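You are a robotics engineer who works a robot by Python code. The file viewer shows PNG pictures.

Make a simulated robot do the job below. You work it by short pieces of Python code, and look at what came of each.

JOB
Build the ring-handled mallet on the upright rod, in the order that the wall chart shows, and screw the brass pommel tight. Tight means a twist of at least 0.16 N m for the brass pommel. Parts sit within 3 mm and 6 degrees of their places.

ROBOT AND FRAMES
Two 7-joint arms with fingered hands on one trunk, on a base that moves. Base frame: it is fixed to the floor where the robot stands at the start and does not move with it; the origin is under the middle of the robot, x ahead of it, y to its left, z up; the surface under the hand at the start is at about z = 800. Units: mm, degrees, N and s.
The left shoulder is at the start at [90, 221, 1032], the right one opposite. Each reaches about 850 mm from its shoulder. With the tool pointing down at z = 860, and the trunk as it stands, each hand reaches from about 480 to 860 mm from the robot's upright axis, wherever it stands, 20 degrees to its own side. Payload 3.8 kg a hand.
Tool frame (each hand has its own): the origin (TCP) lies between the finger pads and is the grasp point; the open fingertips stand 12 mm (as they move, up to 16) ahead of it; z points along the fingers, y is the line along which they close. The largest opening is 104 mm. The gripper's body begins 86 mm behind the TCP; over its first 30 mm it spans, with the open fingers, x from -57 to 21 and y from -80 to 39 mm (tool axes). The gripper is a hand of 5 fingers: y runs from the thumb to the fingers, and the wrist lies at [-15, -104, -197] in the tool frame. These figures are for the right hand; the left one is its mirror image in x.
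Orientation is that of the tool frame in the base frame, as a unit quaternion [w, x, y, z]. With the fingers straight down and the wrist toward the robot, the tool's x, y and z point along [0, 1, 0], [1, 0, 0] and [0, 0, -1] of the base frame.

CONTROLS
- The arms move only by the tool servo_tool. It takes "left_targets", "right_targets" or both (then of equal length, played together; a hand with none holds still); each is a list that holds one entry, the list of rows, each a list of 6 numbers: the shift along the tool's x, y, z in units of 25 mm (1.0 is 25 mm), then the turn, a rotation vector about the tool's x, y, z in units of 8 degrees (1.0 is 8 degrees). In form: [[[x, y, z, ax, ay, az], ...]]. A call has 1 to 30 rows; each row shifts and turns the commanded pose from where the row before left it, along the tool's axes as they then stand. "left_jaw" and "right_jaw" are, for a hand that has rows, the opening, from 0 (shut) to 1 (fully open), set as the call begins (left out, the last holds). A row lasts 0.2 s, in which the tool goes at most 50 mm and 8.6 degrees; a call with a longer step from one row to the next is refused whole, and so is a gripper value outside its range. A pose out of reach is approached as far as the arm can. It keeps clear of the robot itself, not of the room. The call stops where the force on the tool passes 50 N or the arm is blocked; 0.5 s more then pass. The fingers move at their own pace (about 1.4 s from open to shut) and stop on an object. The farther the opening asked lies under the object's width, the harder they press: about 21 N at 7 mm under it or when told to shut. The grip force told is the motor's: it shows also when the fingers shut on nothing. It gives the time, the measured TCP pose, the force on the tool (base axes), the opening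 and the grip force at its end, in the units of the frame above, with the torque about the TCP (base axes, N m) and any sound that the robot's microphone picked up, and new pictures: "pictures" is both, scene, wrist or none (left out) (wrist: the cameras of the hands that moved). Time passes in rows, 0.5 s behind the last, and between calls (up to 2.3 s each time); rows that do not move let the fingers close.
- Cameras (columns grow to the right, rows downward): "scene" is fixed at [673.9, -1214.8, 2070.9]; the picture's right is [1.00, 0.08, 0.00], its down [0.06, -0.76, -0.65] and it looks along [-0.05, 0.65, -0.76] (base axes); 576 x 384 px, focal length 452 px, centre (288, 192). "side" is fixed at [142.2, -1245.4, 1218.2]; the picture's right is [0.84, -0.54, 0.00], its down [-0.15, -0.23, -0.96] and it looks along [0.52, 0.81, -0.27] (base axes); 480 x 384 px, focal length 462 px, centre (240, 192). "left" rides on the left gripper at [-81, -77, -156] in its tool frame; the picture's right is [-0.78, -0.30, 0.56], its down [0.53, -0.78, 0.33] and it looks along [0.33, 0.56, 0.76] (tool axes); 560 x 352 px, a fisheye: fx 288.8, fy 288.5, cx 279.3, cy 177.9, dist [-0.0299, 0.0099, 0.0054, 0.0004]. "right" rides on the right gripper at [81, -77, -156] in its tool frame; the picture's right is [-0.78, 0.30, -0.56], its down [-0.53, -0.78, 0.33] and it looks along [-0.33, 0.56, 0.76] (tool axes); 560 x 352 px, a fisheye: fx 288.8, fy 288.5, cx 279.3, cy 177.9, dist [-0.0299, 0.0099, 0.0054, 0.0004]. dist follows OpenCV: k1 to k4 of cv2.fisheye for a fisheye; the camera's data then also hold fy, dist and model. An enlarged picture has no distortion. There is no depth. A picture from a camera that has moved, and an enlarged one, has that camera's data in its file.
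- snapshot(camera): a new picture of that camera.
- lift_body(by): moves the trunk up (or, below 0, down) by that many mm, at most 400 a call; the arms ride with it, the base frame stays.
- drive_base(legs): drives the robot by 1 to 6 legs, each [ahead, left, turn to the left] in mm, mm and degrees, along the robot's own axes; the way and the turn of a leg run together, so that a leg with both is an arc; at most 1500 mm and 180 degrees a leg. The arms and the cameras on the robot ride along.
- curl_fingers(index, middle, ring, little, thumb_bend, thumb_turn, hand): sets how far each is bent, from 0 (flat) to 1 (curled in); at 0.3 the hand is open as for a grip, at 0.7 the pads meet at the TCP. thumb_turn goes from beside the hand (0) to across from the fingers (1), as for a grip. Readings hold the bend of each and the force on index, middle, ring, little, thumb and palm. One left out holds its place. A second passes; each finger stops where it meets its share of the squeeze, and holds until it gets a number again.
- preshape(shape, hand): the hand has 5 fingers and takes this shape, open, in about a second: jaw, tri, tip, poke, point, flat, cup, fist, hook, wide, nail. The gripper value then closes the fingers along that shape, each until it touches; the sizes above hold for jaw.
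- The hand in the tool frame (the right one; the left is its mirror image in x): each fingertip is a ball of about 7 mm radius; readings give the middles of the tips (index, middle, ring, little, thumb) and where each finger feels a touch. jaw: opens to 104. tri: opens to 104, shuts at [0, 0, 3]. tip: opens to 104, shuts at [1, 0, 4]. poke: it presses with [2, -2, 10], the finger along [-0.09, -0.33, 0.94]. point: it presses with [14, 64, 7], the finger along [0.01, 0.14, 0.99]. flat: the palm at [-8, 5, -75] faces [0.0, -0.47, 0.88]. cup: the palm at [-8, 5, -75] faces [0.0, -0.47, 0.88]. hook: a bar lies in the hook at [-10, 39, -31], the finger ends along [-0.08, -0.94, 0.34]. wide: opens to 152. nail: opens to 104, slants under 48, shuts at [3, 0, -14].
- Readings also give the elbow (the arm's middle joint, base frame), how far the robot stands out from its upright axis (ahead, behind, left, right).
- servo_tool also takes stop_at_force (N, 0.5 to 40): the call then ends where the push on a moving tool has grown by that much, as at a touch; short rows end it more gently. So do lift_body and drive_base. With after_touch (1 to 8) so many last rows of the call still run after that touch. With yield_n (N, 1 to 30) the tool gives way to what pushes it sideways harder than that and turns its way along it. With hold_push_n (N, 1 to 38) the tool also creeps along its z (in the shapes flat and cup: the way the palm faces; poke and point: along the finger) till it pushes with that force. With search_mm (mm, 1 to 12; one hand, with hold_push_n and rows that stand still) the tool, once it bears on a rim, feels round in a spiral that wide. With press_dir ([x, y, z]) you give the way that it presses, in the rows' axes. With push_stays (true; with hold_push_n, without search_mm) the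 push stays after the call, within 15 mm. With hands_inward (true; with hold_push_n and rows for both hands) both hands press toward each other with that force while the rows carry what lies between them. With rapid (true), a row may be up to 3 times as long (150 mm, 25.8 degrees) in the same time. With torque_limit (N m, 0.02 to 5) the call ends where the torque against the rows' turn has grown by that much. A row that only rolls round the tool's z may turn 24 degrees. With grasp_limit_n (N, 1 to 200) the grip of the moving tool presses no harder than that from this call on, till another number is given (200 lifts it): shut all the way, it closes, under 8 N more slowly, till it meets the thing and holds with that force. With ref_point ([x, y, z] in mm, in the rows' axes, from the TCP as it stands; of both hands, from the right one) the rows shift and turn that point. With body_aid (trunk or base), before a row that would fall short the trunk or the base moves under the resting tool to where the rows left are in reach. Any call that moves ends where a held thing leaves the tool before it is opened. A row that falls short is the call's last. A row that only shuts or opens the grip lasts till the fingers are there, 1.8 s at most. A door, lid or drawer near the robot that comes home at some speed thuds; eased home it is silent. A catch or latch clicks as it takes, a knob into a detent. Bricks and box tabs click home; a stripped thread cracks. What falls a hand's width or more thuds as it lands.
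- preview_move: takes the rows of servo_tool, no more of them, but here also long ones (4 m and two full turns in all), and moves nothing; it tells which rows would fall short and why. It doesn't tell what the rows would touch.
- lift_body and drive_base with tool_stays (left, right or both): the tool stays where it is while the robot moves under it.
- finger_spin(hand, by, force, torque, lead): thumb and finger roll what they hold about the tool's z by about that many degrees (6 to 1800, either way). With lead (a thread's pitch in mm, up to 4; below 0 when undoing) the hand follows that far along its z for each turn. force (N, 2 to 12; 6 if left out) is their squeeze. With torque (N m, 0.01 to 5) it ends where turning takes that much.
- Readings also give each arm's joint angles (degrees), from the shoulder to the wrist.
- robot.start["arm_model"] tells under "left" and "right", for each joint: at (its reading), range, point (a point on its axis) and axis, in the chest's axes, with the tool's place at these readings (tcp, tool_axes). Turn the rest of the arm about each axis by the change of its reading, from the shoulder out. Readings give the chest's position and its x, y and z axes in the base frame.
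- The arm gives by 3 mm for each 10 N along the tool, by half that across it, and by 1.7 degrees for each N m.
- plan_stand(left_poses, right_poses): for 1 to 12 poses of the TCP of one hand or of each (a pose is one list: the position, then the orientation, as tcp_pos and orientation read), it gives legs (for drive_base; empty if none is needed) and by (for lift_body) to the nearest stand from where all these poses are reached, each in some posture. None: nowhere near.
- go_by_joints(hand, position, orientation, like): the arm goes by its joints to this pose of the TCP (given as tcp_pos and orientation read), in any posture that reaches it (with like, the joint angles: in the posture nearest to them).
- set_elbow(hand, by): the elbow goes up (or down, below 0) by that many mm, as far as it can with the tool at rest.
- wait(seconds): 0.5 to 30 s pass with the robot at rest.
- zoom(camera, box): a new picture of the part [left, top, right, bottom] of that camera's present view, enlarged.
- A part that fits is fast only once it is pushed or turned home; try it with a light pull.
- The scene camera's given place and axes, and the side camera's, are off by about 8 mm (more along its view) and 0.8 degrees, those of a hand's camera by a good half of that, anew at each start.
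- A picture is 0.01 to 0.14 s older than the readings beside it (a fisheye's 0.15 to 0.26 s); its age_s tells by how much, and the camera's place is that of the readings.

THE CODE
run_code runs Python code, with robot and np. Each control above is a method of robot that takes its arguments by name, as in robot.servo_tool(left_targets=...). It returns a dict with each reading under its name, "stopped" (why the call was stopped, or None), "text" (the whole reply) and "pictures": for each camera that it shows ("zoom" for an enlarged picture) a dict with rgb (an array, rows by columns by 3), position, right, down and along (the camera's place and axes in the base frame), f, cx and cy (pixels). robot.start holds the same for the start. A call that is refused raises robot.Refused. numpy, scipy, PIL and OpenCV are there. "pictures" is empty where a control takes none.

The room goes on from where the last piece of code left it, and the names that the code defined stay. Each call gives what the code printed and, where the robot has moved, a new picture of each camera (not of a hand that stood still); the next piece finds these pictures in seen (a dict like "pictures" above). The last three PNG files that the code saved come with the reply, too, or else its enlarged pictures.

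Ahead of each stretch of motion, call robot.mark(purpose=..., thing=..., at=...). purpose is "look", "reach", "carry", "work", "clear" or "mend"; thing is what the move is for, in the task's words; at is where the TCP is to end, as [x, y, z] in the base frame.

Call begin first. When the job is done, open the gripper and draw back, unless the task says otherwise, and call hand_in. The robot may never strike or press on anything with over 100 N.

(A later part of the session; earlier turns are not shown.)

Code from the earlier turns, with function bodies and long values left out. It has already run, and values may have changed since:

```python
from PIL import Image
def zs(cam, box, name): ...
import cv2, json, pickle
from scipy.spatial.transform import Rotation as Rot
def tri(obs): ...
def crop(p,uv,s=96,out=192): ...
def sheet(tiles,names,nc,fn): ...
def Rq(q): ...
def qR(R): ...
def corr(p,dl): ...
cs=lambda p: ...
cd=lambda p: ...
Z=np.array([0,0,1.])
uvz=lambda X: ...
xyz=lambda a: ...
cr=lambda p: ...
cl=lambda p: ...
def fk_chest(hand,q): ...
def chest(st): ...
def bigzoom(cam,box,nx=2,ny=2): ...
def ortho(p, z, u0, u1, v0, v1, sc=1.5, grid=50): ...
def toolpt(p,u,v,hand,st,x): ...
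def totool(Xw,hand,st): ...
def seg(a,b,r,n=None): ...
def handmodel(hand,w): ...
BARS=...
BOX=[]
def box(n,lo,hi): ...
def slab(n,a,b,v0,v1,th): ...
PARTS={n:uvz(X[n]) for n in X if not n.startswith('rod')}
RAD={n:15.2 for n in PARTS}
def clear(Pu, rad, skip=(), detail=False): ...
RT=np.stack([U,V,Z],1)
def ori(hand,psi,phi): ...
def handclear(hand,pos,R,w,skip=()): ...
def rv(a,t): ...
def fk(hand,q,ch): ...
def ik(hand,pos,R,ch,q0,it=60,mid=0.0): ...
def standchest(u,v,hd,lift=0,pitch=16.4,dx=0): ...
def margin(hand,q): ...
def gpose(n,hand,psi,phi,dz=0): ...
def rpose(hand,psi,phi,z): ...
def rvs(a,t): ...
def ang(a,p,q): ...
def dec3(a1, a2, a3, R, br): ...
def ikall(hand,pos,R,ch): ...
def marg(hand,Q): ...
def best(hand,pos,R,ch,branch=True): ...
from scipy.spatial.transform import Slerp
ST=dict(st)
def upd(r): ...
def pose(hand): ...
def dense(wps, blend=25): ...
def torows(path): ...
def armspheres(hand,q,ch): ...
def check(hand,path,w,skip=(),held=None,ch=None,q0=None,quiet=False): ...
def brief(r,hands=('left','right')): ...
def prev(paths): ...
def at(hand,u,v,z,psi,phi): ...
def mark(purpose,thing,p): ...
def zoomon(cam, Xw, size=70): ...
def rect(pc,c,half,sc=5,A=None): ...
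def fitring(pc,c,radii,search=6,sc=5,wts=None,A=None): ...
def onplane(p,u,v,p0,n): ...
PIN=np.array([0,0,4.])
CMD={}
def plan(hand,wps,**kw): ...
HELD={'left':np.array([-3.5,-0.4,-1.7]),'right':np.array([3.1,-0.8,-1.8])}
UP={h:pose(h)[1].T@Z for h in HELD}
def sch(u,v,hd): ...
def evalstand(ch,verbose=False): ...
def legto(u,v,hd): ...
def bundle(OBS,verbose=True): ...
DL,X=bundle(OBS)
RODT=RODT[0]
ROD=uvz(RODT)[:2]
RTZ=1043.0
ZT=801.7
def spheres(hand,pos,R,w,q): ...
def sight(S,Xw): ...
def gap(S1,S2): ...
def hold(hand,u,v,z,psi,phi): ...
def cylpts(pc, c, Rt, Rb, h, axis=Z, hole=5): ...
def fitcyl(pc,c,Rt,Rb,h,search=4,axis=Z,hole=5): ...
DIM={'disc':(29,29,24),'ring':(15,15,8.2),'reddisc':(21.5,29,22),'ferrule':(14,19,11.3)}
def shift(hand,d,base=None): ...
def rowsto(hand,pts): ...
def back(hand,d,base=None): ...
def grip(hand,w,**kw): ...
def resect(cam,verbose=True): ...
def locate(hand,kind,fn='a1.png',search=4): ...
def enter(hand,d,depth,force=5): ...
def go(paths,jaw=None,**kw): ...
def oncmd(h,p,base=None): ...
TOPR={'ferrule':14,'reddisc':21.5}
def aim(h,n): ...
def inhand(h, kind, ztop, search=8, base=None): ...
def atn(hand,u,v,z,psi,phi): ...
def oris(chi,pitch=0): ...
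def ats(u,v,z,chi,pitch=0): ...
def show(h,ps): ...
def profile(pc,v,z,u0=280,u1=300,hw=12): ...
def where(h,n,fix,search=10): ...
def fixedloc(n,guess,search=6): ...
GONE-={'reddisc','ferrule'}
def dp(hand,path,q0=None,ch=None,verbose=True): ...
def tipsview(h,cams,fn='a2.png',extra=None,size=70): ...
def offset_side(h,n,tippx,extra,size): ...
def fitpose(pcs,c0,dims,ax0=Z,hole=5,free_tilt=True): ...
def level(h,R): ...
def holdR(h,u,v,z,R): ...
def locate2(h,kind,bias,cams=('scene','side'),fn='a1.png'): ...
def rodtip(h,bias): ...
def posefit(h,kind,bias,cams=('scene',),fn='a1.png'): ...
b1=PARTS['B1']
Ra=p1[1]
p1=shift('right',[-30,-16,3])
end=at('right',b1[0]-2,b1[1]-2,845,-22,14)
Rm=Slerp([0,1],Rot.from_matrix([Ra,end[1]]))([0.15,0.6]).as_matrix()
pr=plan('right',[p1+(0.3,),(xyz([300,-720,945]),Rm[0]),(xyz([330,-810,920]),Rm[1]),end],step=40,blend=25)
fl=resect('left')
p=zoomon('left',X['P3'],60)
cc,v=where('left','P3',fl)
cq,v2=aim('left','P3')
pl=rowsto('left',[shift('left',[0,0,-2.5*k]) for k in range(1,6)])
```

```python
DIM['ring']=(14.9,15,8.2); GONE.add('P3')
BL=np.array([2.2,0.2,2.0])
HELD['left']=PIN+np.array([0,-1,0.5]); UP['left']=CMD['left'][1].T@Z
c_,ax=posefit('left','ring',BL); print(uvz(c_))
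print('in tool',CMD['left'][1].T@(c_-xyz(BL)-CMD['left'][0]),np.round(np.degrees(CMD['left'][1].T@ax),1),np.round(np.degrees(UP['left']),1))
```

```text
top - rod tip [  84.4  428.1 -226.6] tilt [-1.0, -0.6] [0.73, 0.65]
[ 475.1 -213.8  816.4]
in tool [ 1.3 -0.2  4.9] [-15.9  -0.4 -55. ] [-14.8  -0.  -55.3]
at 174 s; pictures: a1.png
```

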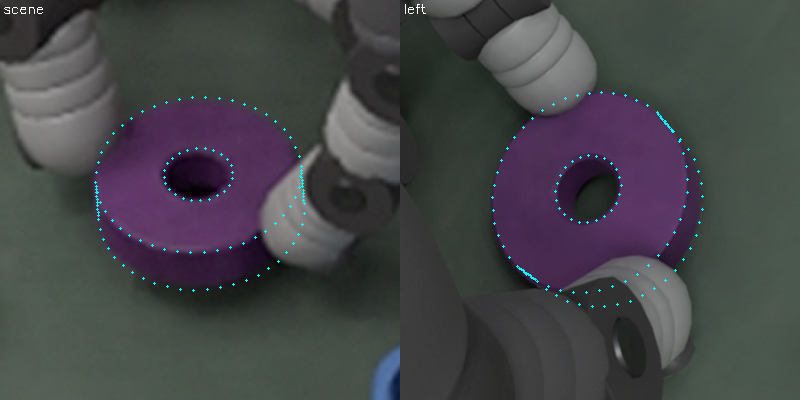

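```python
HELD['left']=CMD['left'][1].T@(c_-xyz(BL)-CMD['left'][0]); UP['left']=CMD['left'][1].T@Z
BR={'left':np.array([2.0,0,1.5]),'right':np.array([2.0,1.8,1.5])}
HOV=RTZ+8.2+7
def hover(h,psi,phi,dz=0,du=0,dv=0): R=ori(h,psi,phi); return xyz(np.array([ROD[0]+du,ROD[1]+dv,HOV+dz])-BR[h])-R@HELD[h],R
def align(h,fn='a1.png',cams=('side','scene')):
    guess=CMD[h][0]+CMD[h][1]@HELD[h]+xyz(BR[h]); pcs=[corr(zoomon(c,guess-5*Z,60),DL[c]) for c in cams]
    c_,ax,sc_,tiles=fitpose(pcs,guess,DIM['ring'],ax0=Z); mid=c_-4.1*ax; off=uvz(mid-RODT)
    ph=oncmd(h,zoomon(h,guess,70)); ch_,s_,vis=fitring(ph,guess-xyz(BR[h]),[4.9,14.8],search=5)
    print('ring middle - rod tip',off,'tilt',np.round(np.degrees(ax@RT),1).tolist()[:2],sc_,'| hand cam, in tool',CMD[h][1].T@(ch_-CMD[h][0]),round(s_,2),'bias',uvz(c_-ch_))
    sheet(tiles+[cv2.resize(vis,(400,400))],list(cams)+[h],len(cams)+1,fn); return off,ax
pl=plan('left',[shift('left',[-2,-3,45])+(0.7,),at('left',420,-480,1040,-40,15),hover('left',-40,15,22,3,18),hover('left',-40,15)+(0.55,)],step=40,blend=22)
check('left',pl,26,held=(15,9)); print([np.round(uvz(p+R@HELD['left'])-[*ROD,RTZ+8.2]).tolist() for p,R in pl[-5:]])
mark('carry','purple ring',pl[-1][0])
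r=go({'left':pl})
off,ax=align('left')
for dz in(50,60,70,80,90,100,120,140): print(dz,handclear('left',*shift('left',[0,0,-dz]),26))
```

```text
left 17 rows {'hand': ((13.3, 'tip', 'rod'), 17), 'held': (9.2, 'rod', 17), 'arm': (169, 'bar9', 1), 'margin': [29, 26, 24, 21, 20, 20, 20, 22, 24, 28, 32, 37, 37, 33, 28, 26, 26], 'q': [92.0, 3.0, -72.0, 87.0, 60.0, -76.0, 61.0]}
[[13.0, 78.0, 11.0], [6.0, 42.0, 21.0], [0.0, 14.0, 21.0], [-1.0, 4.0, 10.0], [-2.0, 0.0, 6.0]]
t 175.2 stopped stopped in row 5 (left hand): the held thing left the tool; the commanded pose is now the measured one []
left pinch uvz [ 468.5 -234.7  872.9] F [0.1, 0.1, -0.5] T [-0.04, 0.0, 0.01] w 8.0 gf 0.1 ff [0.0, 0.1, 0.0, 0.0, 0.1, 0.0] q [50.0, 77.0, -58.0, 119.0, 77.0, -43.0, 20.0] elbow [ 214.4  127.4 1111.3]
  err left [  80.3  408.  -185. ] [0.04, -0.55, 1.57]
ring middle - rod tip [  80.5  404.5 -174.9] tilt [4.4, 0.8] [0.2, 0.27] | hand cam, in tool [ 2.1 -7.2  4.7] 0.38 bias [ 9.  -7.4  1.7]
50 (0.3, 'idx', 'tray')
60 (-2.4, 'idx', 'tray')
70 (-4.6, 'idx', 'tray')
80 (-7.2, 'idx', 'tray')
90 (-9.5, 'idx', 'table')
100 (-19.5, 'idx', 'table')
120 (-29.6, 'idx', 'table')
140 (-31.8, 'thumb', 'table')
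at 175 s; pictures: scene, left, side, a1.png
```

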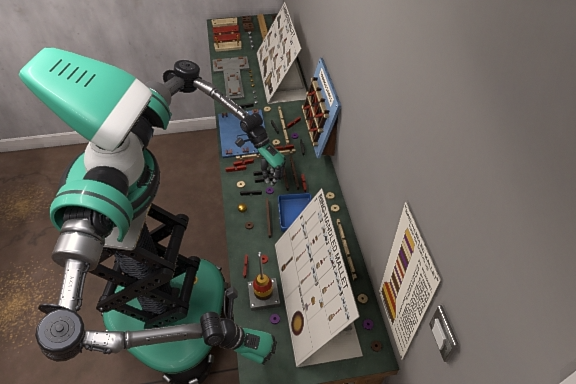

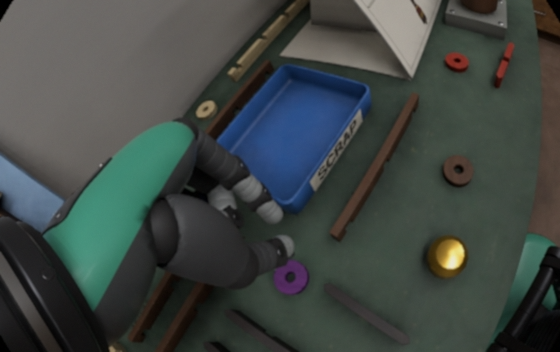

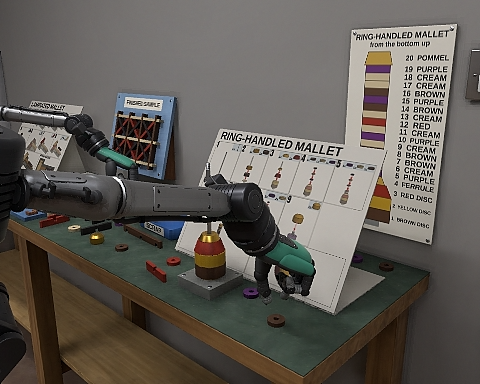

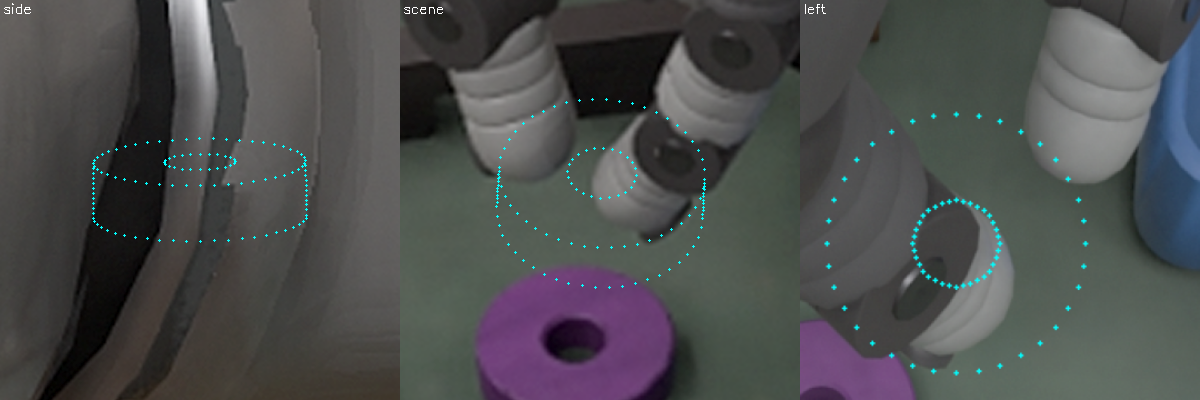

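```python
GONE.discard('P3'); print(r['text'][-400:])
pc=corr(zoomon('scene',X['P3'],60),DL['scene']); c_,s_,vis=fitring(pc,X['P3'],[4.9,14.9],search=12); print(uvz(c_),s_); X['P3']=c_; PARTS['P3']=uvz(c_); p3=PARTS['P3']
print([(a,handclear('left',*gpose('P3','left',a,0),40,('P3',))) for a in(-45,-40,-35,-30,-25)])
pl=plan('left',[at('left',p3[0]-2.3,p3[1],835,-32,0)],n=5)
mark('mend','purple ring',pl[-1][0]-[0,0,27])
r=go({'left':pl},{'left':40})
cq,v2=aim('left','P3'); Image.fromarray(v2).save('a1.png'); print(ST['left_fingertips'])
```

```text
about the tool's z of: [180.0, -150.0]
trunk travel left (down, up): [-243.0, 213.0]
robot x, y, heading: [57.5, -323.0, -0.0]
stands out: [539.0, 348.0, 573.0, 573.0]
chest position: [64.6, -323.4, 1169.9]
chest axes: [[0.9928, -0.0003, -0.1202], [0.0001, 1.0, -0.0012], [0.1202, 0.0012, 0.9928]]
stopped in row 5 (left hand): the held thing left the tool; the commanded pose is now the measured one
[ 468.4 -213.7  809.9] 0.9301540616782464
[(-45, (8.3, 'idx', 'tray')), (-40, (10.1, 'idx', 'tray')), (-35, (12.1, 'idx', 'tray')), (-30, (11.6, 'tip', 'bar13')), (-25, (9.1, 'tip', 'bar13'))]
t 176.8 stopped None []
left pinch uvz [ 469.  -213.8  836.5] F [-0.2, 0.3, -0.5] T [-0.04, 0.04, -0.01] w 36.7 gf 0.1 ff [0.0, 0.0, 0.0, 0.0, 0.1, 0.0] q [46.0, 76.0, -61.0, 126.0, 45.0, -49.0, 41.0] elbow [ 213.9  123.3 1099.8]
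  err left [ 2.9 -0.1  1.5] [0.0, -0.62, -0.18]
aim left P3 [ 464.1 -211.8  809.9] map diff [-4.4  1.9  0. ] score 0.88
[[-0.1, 26.7, 4.0], [8.9, -4.2, -47.1], [24.6, -6.9, -56.0], [36.5, -8.5, -61.9], [-0.4, -27.8, 3.6]]
at 177 s; pictures: scene, left, side, a1.png
```

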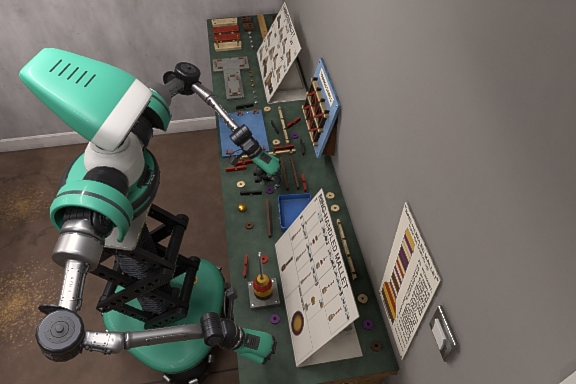

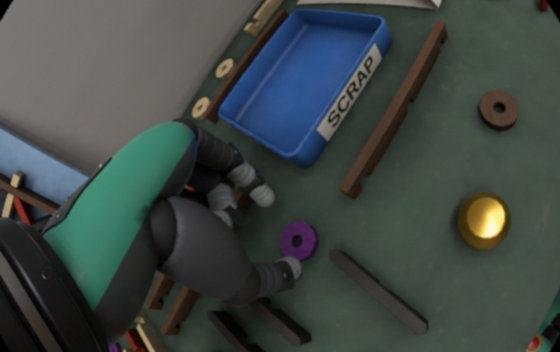

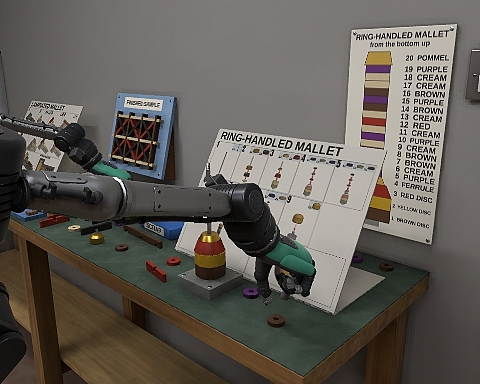

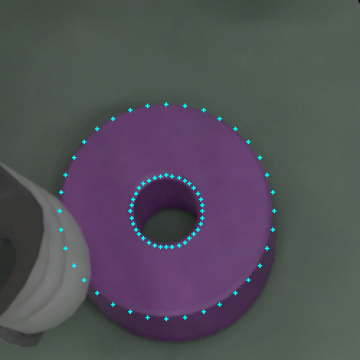

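```python
DZ={'left':-3.0,'right':-3.0}
def aim(h,n,search=7):
    p=zoomon(h,X[n],2*RAD[n]+35); c_,s_,vis=fitring(oncmd(h,p),X[n]+DZ[h]*Z,[4.9,TOPR.get(n,14.8)],search=search)
    print('aim',h,n,uvz(c_),'map diff',uvz(c_-X[n]),'score',round(s_,2)); return uvz(c_),vis,s_
def touchdown(h,cq,psi,phi,w=None,force=2):
    z0=ZT+DZ[h]+8.8
    pth=plan(h,[at(h,cq[0],cq[1],z0+11,psi,phi),at(h,cq[0],cq[1],z0+5,psi,phi)+(0.6,)],n=3,blend=3)+[at(h,cq[0],cq[1],z0+5-2.5*k,psi,phi) for k in range(1,5)]
    r=go({h:pth},{h:w} if w else None,stop_at_force=force); z=uvz(CMD[h][0]+CMD[h][1]@PIN)[2]; print('touch at',z,'expected',z0,ST[h+'_fingertips'][0],ST[h+'_fingertips'][4],ST.get(h+'_touch'))
    return r
def ringinhand(h,ztop=-0.3):
    t_,R_=CMD[h]; c=t_+R_@PIN+ztop*Z; p=zoomon(h,c,65)
    c_,s_,vis=fitring(oncmd(h,p),c,[4.9,14.8],search=6); Hh=R_.T@(c_-t_); print('ring in tool',Hh,'score',round(s_,2)); return Hh,vis,s_
cq,v,_=aim('left','P3')
r=touchdown('left',cq,-32,0)
Hh,v1,_=ringinhand('left')
grip('left',0,grasp_limit_n=5); print(ST['left_fingertips'],ST.get('left_touch'))
Hh,v2,_=ringinhand('left'); sheet([v1,v2],['open','shut'],2,'a1.png')
```

```text
aim left P3 [ 465.9 -211.3  806.9] map diff [-2.6  2.4 -3. ] score 0.93
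t 179.0 stopped stopped in row 7 (left hand): the force on the tool changed by as much as was asked; the commanded pose now lies on the row's line, as far along as the tool got []
left pinch uvz [ 469.9 -212.4  808.6] F [0.2, 0.8, 0.7] T [-0.02, 0.05, 0.01] w 37.2 gf 0.1 ff [0.0, 0.0, 0.0, 0.0, 1.1, 0.0] q [44.0, 75.0, -62.0, 123.0, 41.0, -46.0, 42.0] elbow [ 211.6  122.9 1092.4]
  err left [ 4.  -1.2  6.1] [0.11, -0.57, -0.18]
touch at 808.6002079478051 expected 807.5 [-0.1, 26.7, 4.0] [-0.4, -27.8, 3.6] [None, None, None, None, [-3.3, -32.0, 12.2]]
ring in tool [-1.   0.1  4.3] score 0.94
t 180.4 stopped None []
left pinch uvz [ 469.1 -212.4  808.3] F [-0.4, -0.2, 1.2] T [-0.01, 0.01, 0.02] w 24.4 gf 3.2 ff [4.5, 0.0, 0.1, 0.1, 4.3, 0.1] q [44.0, 75.0, -62.0, 123.0, 41.0, -46.0, 42.0] elbow [ 213.2  122.7 1093. ]
[[0.2, 19.1, 4.0], [9.4, -3.3, -52.2], [25.2, -7.5, -59.8], [36.7, -8.3, -66.1], [-0.4, -21.3, 2.5]] [[-0.9, 15.3, 5.0], None, None, None, [-1.3, -15.5, 4.4]]
ring in tool [-1.  -0.4  4.3] score 0.93
at 180 s; pictures: scene, left, side, a1.png
```

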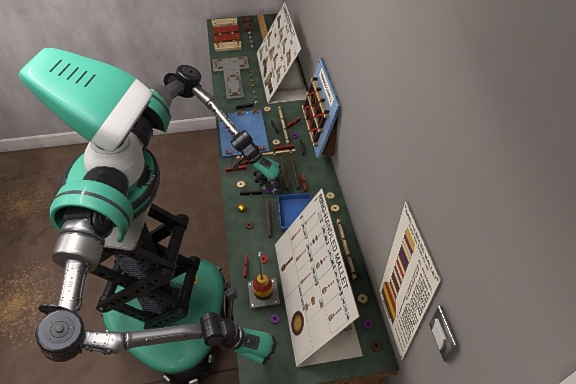

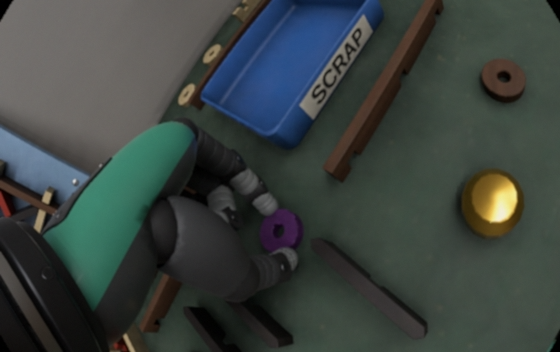

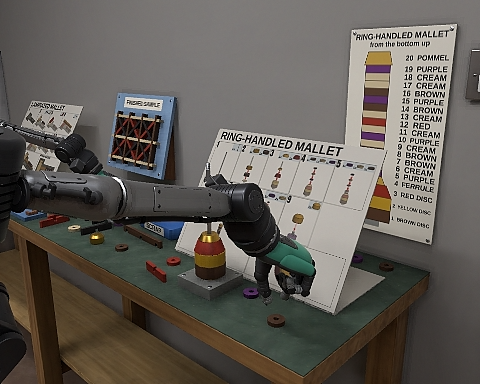

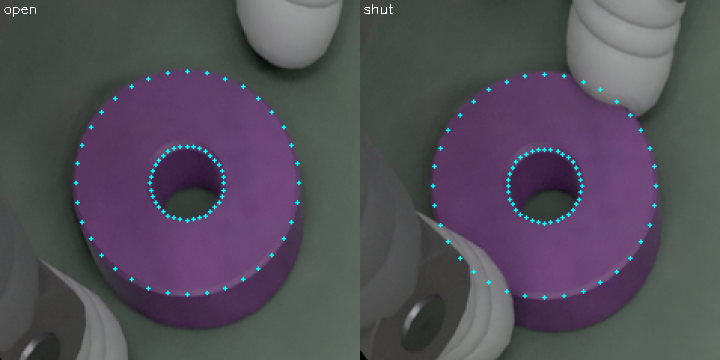

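```python
mark('carry','purple ring',RODT+[0,0,15])
r=go({'left':rowsto('left',[shift('left',[0,0,2]),shift('left',[0,0,5.5])])}); print(ST['left_fingertips'],ST.get('left_touch'))
H1,v1,_=ringinhand('left')
r=upd(robot.wait(seconds=2)); brief(r,('left',)); print(ST['left_fingertips'],ST.get('left_touch'))
H2,v2,_=ringinhand('left'); sheet([v1,v2],['lifted','2 s later'],2,'a1.png')
```

```text
t 181.2 stopped None []
left pinch uvz [ 468.5 -211.8  813.7] F [0.1, 0.2, 0.0] T [0.02, 0.03, 0.02] w 25.0 gf 2.5 ff [3.0, 0.1, 0.0, 0.0, 3.1, 0.1] q [44.0, 76.0, -62.0, 124.0, 42.0, -47.0, 42.0] elbow [ 214.   124.4 1095.9]
  err left [-1.4  0.7 -0.4] [-0.11, -0.04, -0.0]
[[-0.3, 20.1, 3.3], [8.5, -3.8, -53.7], [25.0, -6.7, -61.1], [36.4, -7.5, -66.9], [-0.4, -21.3, 2.5]] [[-1.3, 15.3, 4.4], None, None, None, [-0.4, -14.6, 3.5]]
ring in tool [-0.7 -0.1  4.3] score 0.92
t 183.2 stopped None []
left pinch uvz [ 468.6 -211.9  813.6] F [1.1, -0.2, 0.2] T [-0.02, -0.04, -0.02] w 25.0 gf 3.0 ff [3.1, 0.0, 0.0, 0.0, 3.1, 0.0] q [44.0, 76.0, -62.0, 124.0, 42.0, -47.0, 42.0] elbow [ 211.3  123.6 1091.2]
[[-0.3, 20.1, 3.3], [8.5, -3.8, -53.7], [25.0, -6.7, -61.1], [36.4, -7.5, -66.9], [-0.4, -21.3, 2.5]] [[-2.0, 14.5, 4.6], None, None, None, [0.3, -15.1, 3.3]]
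ring in tool [-0.7 -0.1  4.3] score 0.92
at 183 s; pictures: scene, left, side, a1.png
```

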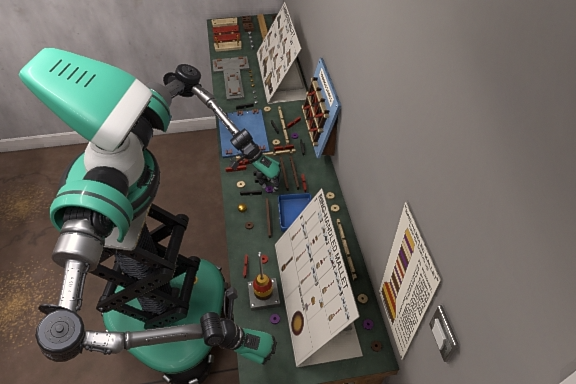

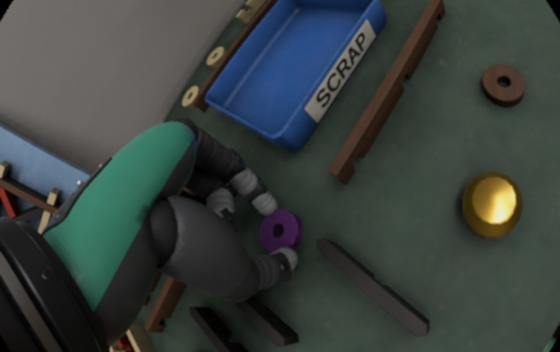

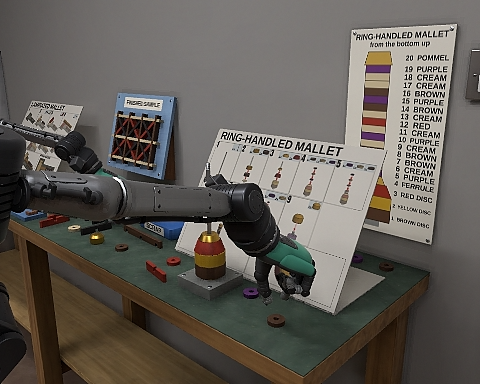

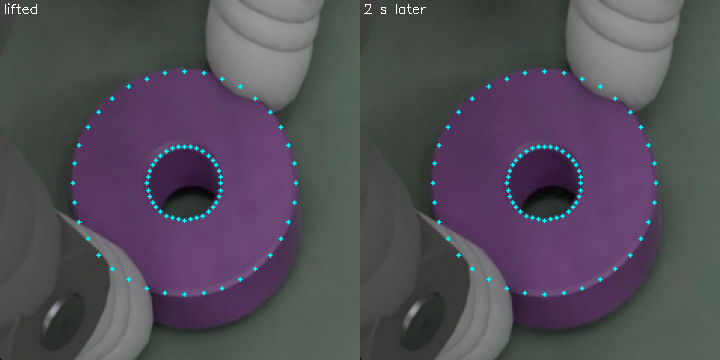

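```python
GONE.add('P3'); HELD['left']=H2; UP['left']=CMD['left'][1].T@Z
print([(a,int(best('left',*hover('left',a,0),chest(ST))[0])) for a in(-70,-60,-50,-40,-30)])
pl=plan('left',[shift('left',[-2,-3,45])+(0.6,),at('left',420,-440,900,-45,0),at('left',400,-570,1060,-52,0),hover('left',-55,0,20,1,12),hover('left',-55,0)+(0.55,)],step=36,blend=22)
check('left',pl,26,held=(15,9)); print([np.round(uvz(p+R@HELD['left'])-[*ROD,RTZ+8.2]).tolist() for p,R in pl[-5:]])
mark('carry','purple ring',pl[-1][0])
r=go({'left':pl})
if r['stopped'] is None: off,ax=align('left')
```

```text
[(-70, 26), (-60, 25), (-50, 23), (-40, 20), (-30, 18)]
left 19 rows {'hand': ((12.7, 'tip', 'rod'), 19), 'held': (9.5, 'rod', 19), 'arm': (117, 'jigblk', 9), 'margin': [19, 17, 16, 15, 15, 16, 18, 20, 24, 26, 28, 29, 27, 26, 25, 25, 19, 18, 18], 'q': [86.0, -5.0, -63.0, 82.0, 51.0, -86.0, 36.0]}
[[9.0, 72.0, 4.0], [4.0, 40.0, 17.0], [-1.0, 12.0, 20.0], [-2.0, 3.0, 11.0], [-2.0, -0.0, 5.0]]
t 187.8 stopped stopped in row 19 (left hand): the held thing left the tool; the commanded pose is now the measured one ['heard: thud']
left pinch uvz [ 389.  -640.7 1056.9] F [-1.4, 0.4, 1.3] T [-0.02, -0.04, 0.01] w 14.1 gf 0.1 ff [0.0, 0.0, 0.1, 0.0, 0.0, 0.1] q [92.0, -2.0, -70.0, 82.0, 58.0, -81.0, 40.0] elbow [ 348.7 -236.8 1151.1]
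  err left [-0.4  0.8 -0.1] [-0.07, -0.25, 0.24]
at 188 s; pictures: scene, left, side
```

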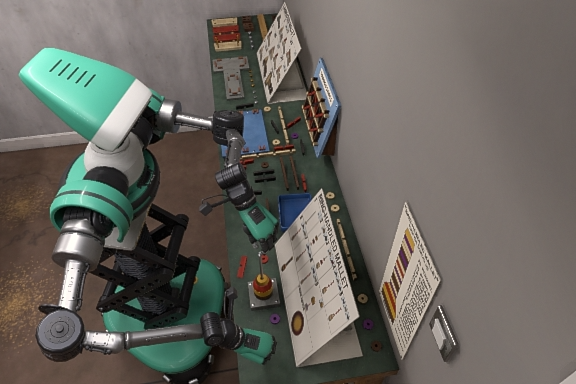

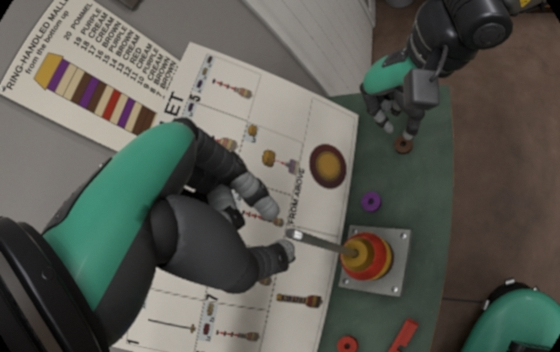

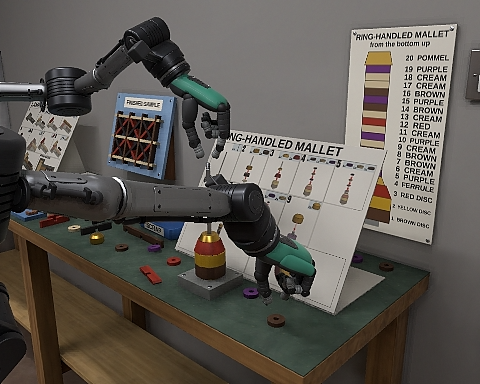

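```python
print(r['text'][-300:])
a=bigzoom('scene',[200,200,344,344],2,3); Image.fromarray(a['rgb']).save('a1.png')
b=bigzoom('side',[60,200,260,360],2,2); Image.fromarray(b['rgb']).save('a2.png')
q=zs('left',[300,150,560,352],'a3.png')
```

```text
-323.1, -0.0]
stands out: [540.0, 348.0, 318.0, 574.0]
chest position: [65.5, -325.6, 1170.1]
chest axes: [[0.9927, 0.0001, -0.1204], [-0.0001, 1.0, 0.0001], [0.1204, -0.0001, 0.9927]]
heard: thud
stopped in row 19 (left hand): the held thing left the tool; the commanded pose is now the measured one
a3.png (560, 560, 3) {'position': array([ 421.2, -538. , 1215.5]), 'right': array([-0.7, -0.4, -0.6]), 'down': array([-0.2,  0.9, -0.3]), 'along': array([ 0.6, -0.1, -0.8]), 'f': 243.9, 'cx': 36.7, 'cy': 36.7, 'age_s': 0.211}
at 188 s; pictures: a1.png, a2.png, a3.png
```

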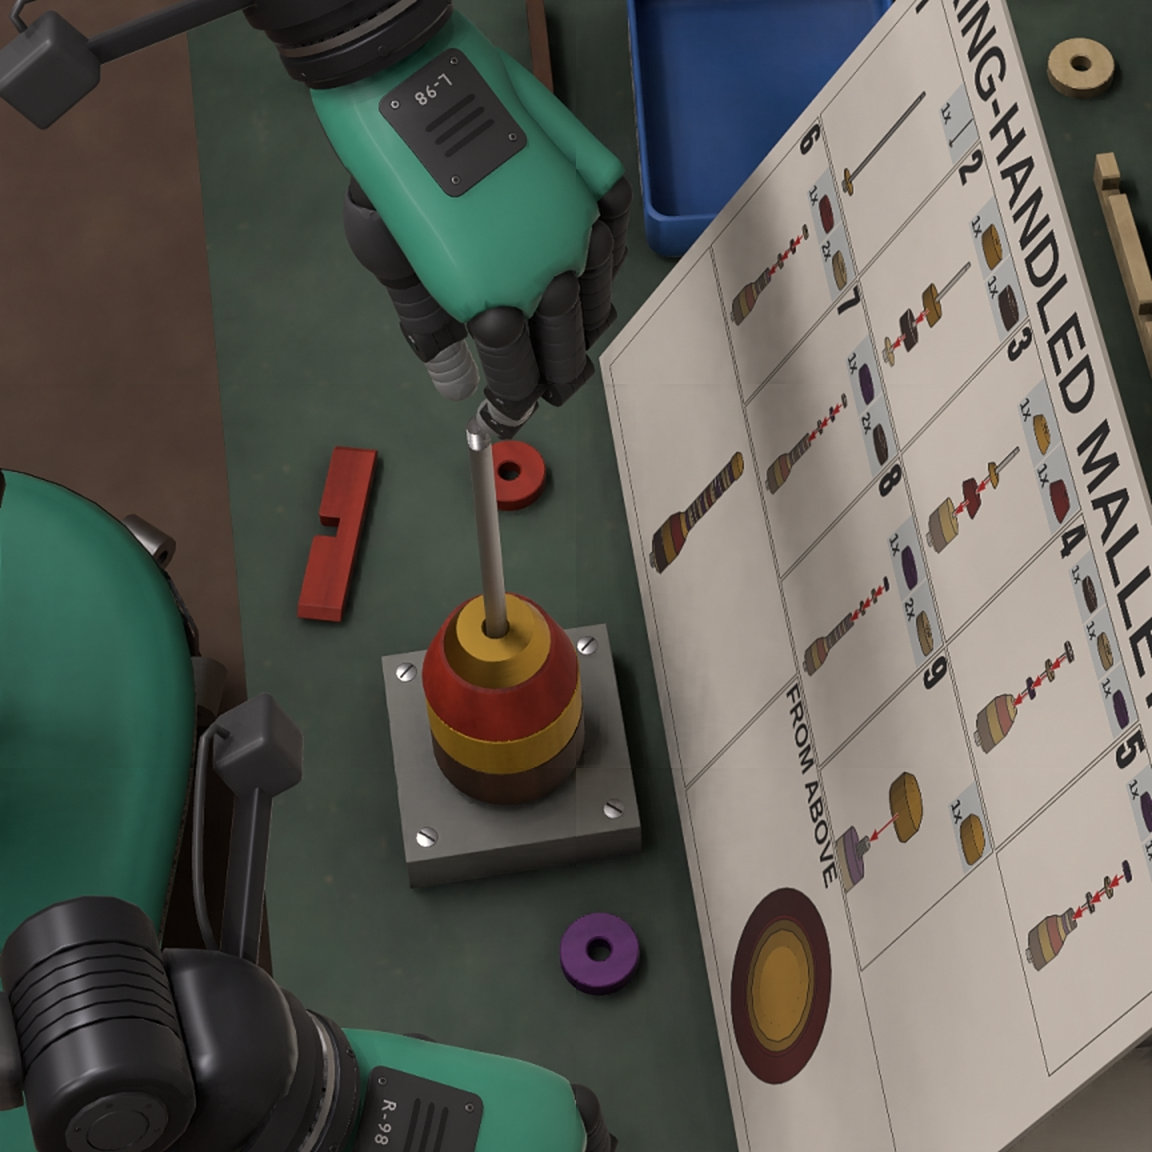

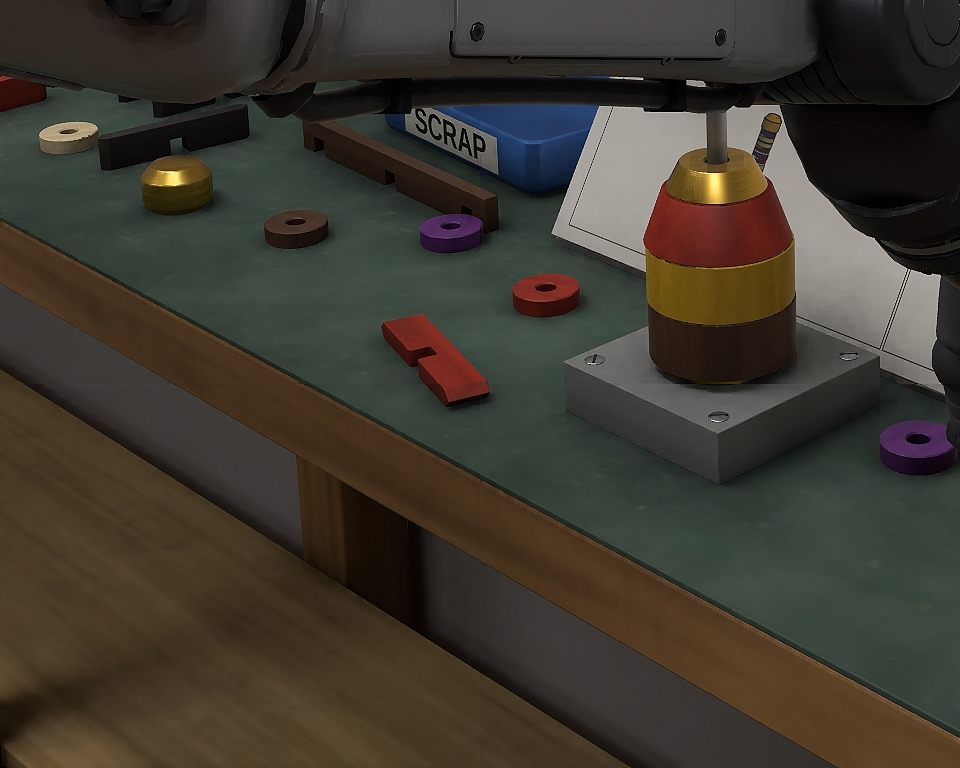

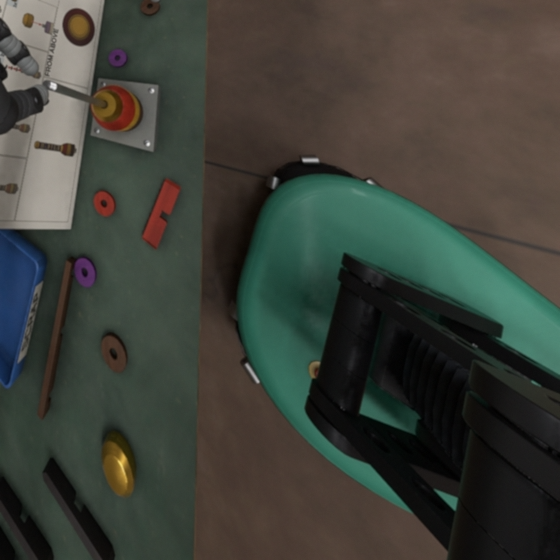

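```python
import inspect, time
c=xyz([365,-490,ZT])
ps=zoomon('scene',c,330); pd_=zoomon('side',c,330)
Image.fromarray(ps['rgb']).save('a1.png'); Image.fromarray(pd_['rgb']).save('a2.png')
pl=robot.snapshot(camera='left')['pictures']['left']; Image.fromarray(pl['rgb']).resize((1120,704)).save('a3.png')
print(ST['text'])
print(BARS); print(BOX)
```

```text
time: 1.8
left_tcp_pos: [544.0, 153.7, 1123.0]
left_orientation: [0.0, 0.707, 0.707, 0.0]
left_contact_force: [0.3, 1.0, -0.4]
left_wrist_torque: [-0.02, 0.01, 0.02]
left_gripper_width: 104.1
left_gripper_force: 0.0
left_shape: tip
left_bend: [0.3, 0.93, 0.95, 0.96, 0.3, 0.97]
left_finger forces: [0.0, 0.0, 0.0, 0.0, 0.0, 0.0]
left_fingertips: [[-1.0, 58.0, 1.7], [10.2, -4.0, -46.9], [25.0, -6.3, -55.3], [36.9, -7.7, -61.8], [-0.2, -59.4, 1.8]]
left_joint angles: [113.6, 35.3, -47.1, 96.9, 66.7, -115.2, 47.1]
left_elbow: [336.9, 371.2, 1082.2]
right_tcp_pos: [511.7, -295.4, 1193.6]
right_orientation: [0.0, 0.707, 0.707, 0.0]
right_contact_force: [0.5, -0.4, 0.7]
right_wrist_torque: [-0.01, 0.0, 0.02]
right_gripper_width: 103.2
right_gripper_force: 0.0
right_shape: tip
right_bend: [0.31, 0.9, 0.92, 0.92, 0.3, 0.97]
right_finger forces: [0.0, 0.1, 0.0, 0.0, 0.0, 0.1]
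right_fingertips: [[0.7, 58.1, 2.4], [-9.2, -4.0, -42.2], [-25.4, -8.1, -49.5], [-37.4, -8.7, -56.3], [0.2, -59.4, 2.0]]
right_joint angles: [127.3, 52.0, -51.3, 88.4, -101.7, 115.2, -149.6]
right_elbow: [267.0, -435.8, 1119.9]
trunk travel left (down, up): [-125.0, 331.0]
robot x, y, heading: [3.0, 1.0, -0.1]
stands out: [611.0, 316.0, 452.0, 514.0]
chest position: [51.3, 0.4, 1043.5]
chest axes: [[0.9593, 0.0, -0.2825], [0.0, 1.0, 0.0], [0.2825, 0.0, 0.9593]]
[((578, 25), (578, 270)), ((660, 180), (594, 127)), ((532, 181), (549, 100)), ((633, 35), (630, -45)), ((598, 5), (517, 3)), ((600, -24), (360, -26)), ((575, -56), (575, -224)), ((535, -56), (535, -224)), ((603, -160), (598, -243)), ((499, -121), (419, -121)), ((499, -158), (419, -158)), ((426, -51), (346, -58)), ((393, -83), (312, -83)), ((437, -223), (358, -214)), ((452, -260), (440, -426)), ((648, -265), (638, -432)), ((685, -398), (684, -640)), ((353, -490), (338, -572)), ((467, 308), (387, 300))]
[('bar0', array([578. , 147.5, 810. ]), array([[ 0.,  1.,  0.],
       [-1.,  0.,  0.],
       [ 0.,  0.,  1.]]), array([122.5,   5. ,   9.5])), ('bar1', array([627. , 153.5, 810. ]), array([[-0.8, -0.6,  0. ],
       [ 0.6, -0.8,  0. ],
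       [ 0. ,  0. ,  1. ]]), array([42.3,  5. ,  9.5])), ('bar2', array([540.5, 140.5, 810. ]), array([[ 0.2, -1. ,  0. ],
       [ 1. ,  0.2,  0. ],
       [ 0. ,  0. ,  1. ]]), array([41.4,  5. ,  9.5])), ('bar3', array([631.5,  -5. , 810. ]), array([[-0., -1.,  0.],
       [ 1., -0.,  0.],
       [ 0.,  0.,  1.]]), array([40. ,  5. ,  9.5])), ('bar4', array([557.5,   4. , 810. ]), array([[-1., -0.,  0.],
       [ 0., -1.,  0.],
       [ 0.,  0.,  1.]]), array([40.5,  5. ,  9.5])), ('bar5', array([480., -25., 810.]), array([[-1., -0.,  0.],
       [ 0., -1.,  0.],
       [ 0.,  0.,  1.]]), array([120. ,   5. ,   9.5])), ('bar6', array([ 575., -140.,  810.]), array([[ 0., -1.,  0.],
       [ 1.,  0.,  0.],
       [ 0.,  0.,  1.]]), array([84. ,  5. ,  9.5])), ('bar7', array([ 535., -140.,  810.]), array([[ 0., -1.,  0.],
       [ 1.,  0.,  0.],
       [ 0.,  0.,  1.]]), array([84. ,  5. ,  9.5])), ('bar8', array([ 600.5, -201.5,  810. ]), array([[-0.1, -1. ,  0. ],
       [ 1. , -0.1,  0. ],
       [ 0. ,  0. ,  1. ]]), array([41.6,  5. ,  9.5])), ('bar9', array([ 459., -121.,  810.]), array([[-1.,  0.,  0.],
       [-0., -1.,  0.],
       [ 0.,  0.,  1.]]), array([40. ,  5. ,  9.5])), ('bar10', array([ 459., -158.,  810.]), array([[-1.,  0.,  0.],
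       [-0., -1.,  0.],
       [ 0.,  0.,  1.]]), array([40. ,  5. ,  9.5])), ('bar11', array([386. , -54.5, 810. ]), array([[-1. , -0.1,  0. ],
       [ 0.1, -1. ,  0. ],
       [ 0. ,  0. ,  1. ]]), array([40.2,  5. ,  9.5])), ('bar12', array([352.5, -83. , 810. ]), array([[-1.,  0.,  0.],
       [-0., -1.,  0.],
       [ 0.,  0.,  1.]]), array([40.5,  5. ,  9.5])), ('bar13', array([ 397.5, -218.5,  810. ]), array([[-1. ,  0.1,  0. ],
       [-0.1, -1. ,  0. ],
       [ 0. ,  0. ,  1. ]]), array([39.8,  5. ,  9.5])), ('bar14', array([ 446., -343.,  810.]), array([[-0.1, -1. ,  0. ],
       [ 1. , -0.1,  0. ],
       [ 0. ,  0. ,  1. ]]), array([83.2,  5. ,  9.5])), ('bar15', array([ 643. , -348.5,  810. ]), array([[-0.1, -1. ,  0. ],
       [ 1. , -0.1,  0. ],
       [ 0. ,  0. ,  1. ]]), array([83.6,  5. ,  9.5])), ('bar16', array([ 684.5, -519. ,  810. ]), array([[-0., -1.,  0.],
       [ 1., -0.,  0.],
       [ 0.,  0.,  1.]]), array([121. ,   5. ,   9.5])), ('bar17', array([ 345.5, -531. ,  810. ]), array([[-0.2, -1. ,  0. ],
       [ 1. , -0.2,  0. ],
       [ 0. ,  0. ,  1. ]]), array([41.7,  5. ,  9.5])), ('bar18', array([427., 304., 810.]), array([[-1. , -0.1,  0. ],
       [ 0.1, -1. ,  0. ],
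       [ 0. ,  0. ,  1. ]]), array([40.2,  5. ,  9.5])), ('wall', array([ 817.,    0., 1250.]), array([[1., 0., 0.],
       [0., 1., 0.],
       [0., 0., 1.]]), array([  83., 3000., 1250.])), ('tray', array([ 551.5, -341. ,  818. ]), array([[1., 0., 0.],
       [0., 1., 0.],
       [0., 0., 1.]]), array([68.5, 81. , 18. ])), ('jig', array([402., 135., 806.]), array([[1., 0., 0.],
       [0., 1., 0.],
       [0., 0., 1.]]), array([ 97., 141.,   6.])), ('jigblk', array([399.5,  13.5, 812. ]), array([[1., 0., 0.],
       [0., 1., 0.],
       [0., 0., 1.]]), array([84.5, 13.5, 12. ])), ('jigblk2', array([399.5, 257.5, 812. ]), array([[1., 0., 0.],
       [0., 1., 0.],
       [0., 0., 1.]]), array([84.5, 14.5, 12. ])), ('rodbase', array([ 390., -643.,  812.]), array([[1., 0., 0.],
       [0., 1., 0.],
       [0., 0., 1.]]), array([45., 46., 12.])), ('board', array([ 529.7, -668. ,  932.8]), array([[ 0.5,  0. ,  0.9],
       [ 0. ,  1. ,  0. ],
       [ 0.9,  0. , -0.5]]), array([151.2, 210. ,   2.5])), ('foot', array([ 548.5, -668. ,  802.5]), array([[1., 0., 0.],
       [0., 1., 0.],
       [0., 0., 1.]]), array([ 96.5, 210. ,   2.5])), ('board2', array([609.2, 524.5, 933.3]), array([[ 0.5,  0. ,  0.9],
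       [ 0. ,  1. ,  0. ],
       [ 0.9,  0. , -0.5]]), array([150.9, 210.5,   2.5])), ('foot2', array([629.5, 524.5, 802.5]), array([[1., 0., 0.],
       [0., 1., 0.],
       [0., 0., 1.]]), array([ 96.5, 210.5,   2.5])), ('sample', array([698.8,   4. , 998.8]), array([[ 0.3,  0. ,  1. ],
       [ 0. ,  1. ,  0. ],
       [ 1. ,  0. , -0.3]]), array([122.6, 150. ,   6.5])), ('lattice', array([679.6,   4. , 982.1]), array([[ 0.3,  0. ,  1. ],
       [ 0. ,  1. ,  0. ],
       [ 1. ,  0. , -0.3]]), array([ 88.1, 122. ,  11. ])), ('sampleleg', array([713.5,   5. , 980. ]), array([[1., 0., 0.],
       [0., 1., 0.],
       [0., 0., 1.]]), array([ 23.5, 105. , 120. ])), ('switch', array([  729., -1000.,  1225.]), array([[1., 0., 0.],
       [0., 1., 0.],
       [0., 0., 1.]]), array([11., 60., 75.])), ('strut-794', array([ 575.3, -794. ,  895.7]), array([[ 0.3,  0. , -1. ],
       [ 0. ,  1. ,  0. ],
       [-1. ,  0. , -0.3]]), array([105.2,   3. ,  30. ])), ('strut-542', array([ 575.3, -542. ,  895.7]), array([[ 0.3,  0. , -1. ],
       [ 0. ,  1. ,  0. ],
       [-1. ,  0. , -0.3]]), array([105.2,   3. ,  30. ])), ('rod', array([ 390.8, -642. ,  931.5]), array([[1., 0., 0.],
       [0., 1., 0.],
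       [0., 0., 1.]]), array([  4. ,   4. , 111.5])), ('table', array([514.3, 109. , 779.9]), array([[1., 0., 0.],
       [0., 1., 0.],
       [0., 0., 1.]]), array([ 222.7, 1041. ,   21.9]))]
at 188 s; pictures: a1.png, a2.png, a3.png
```

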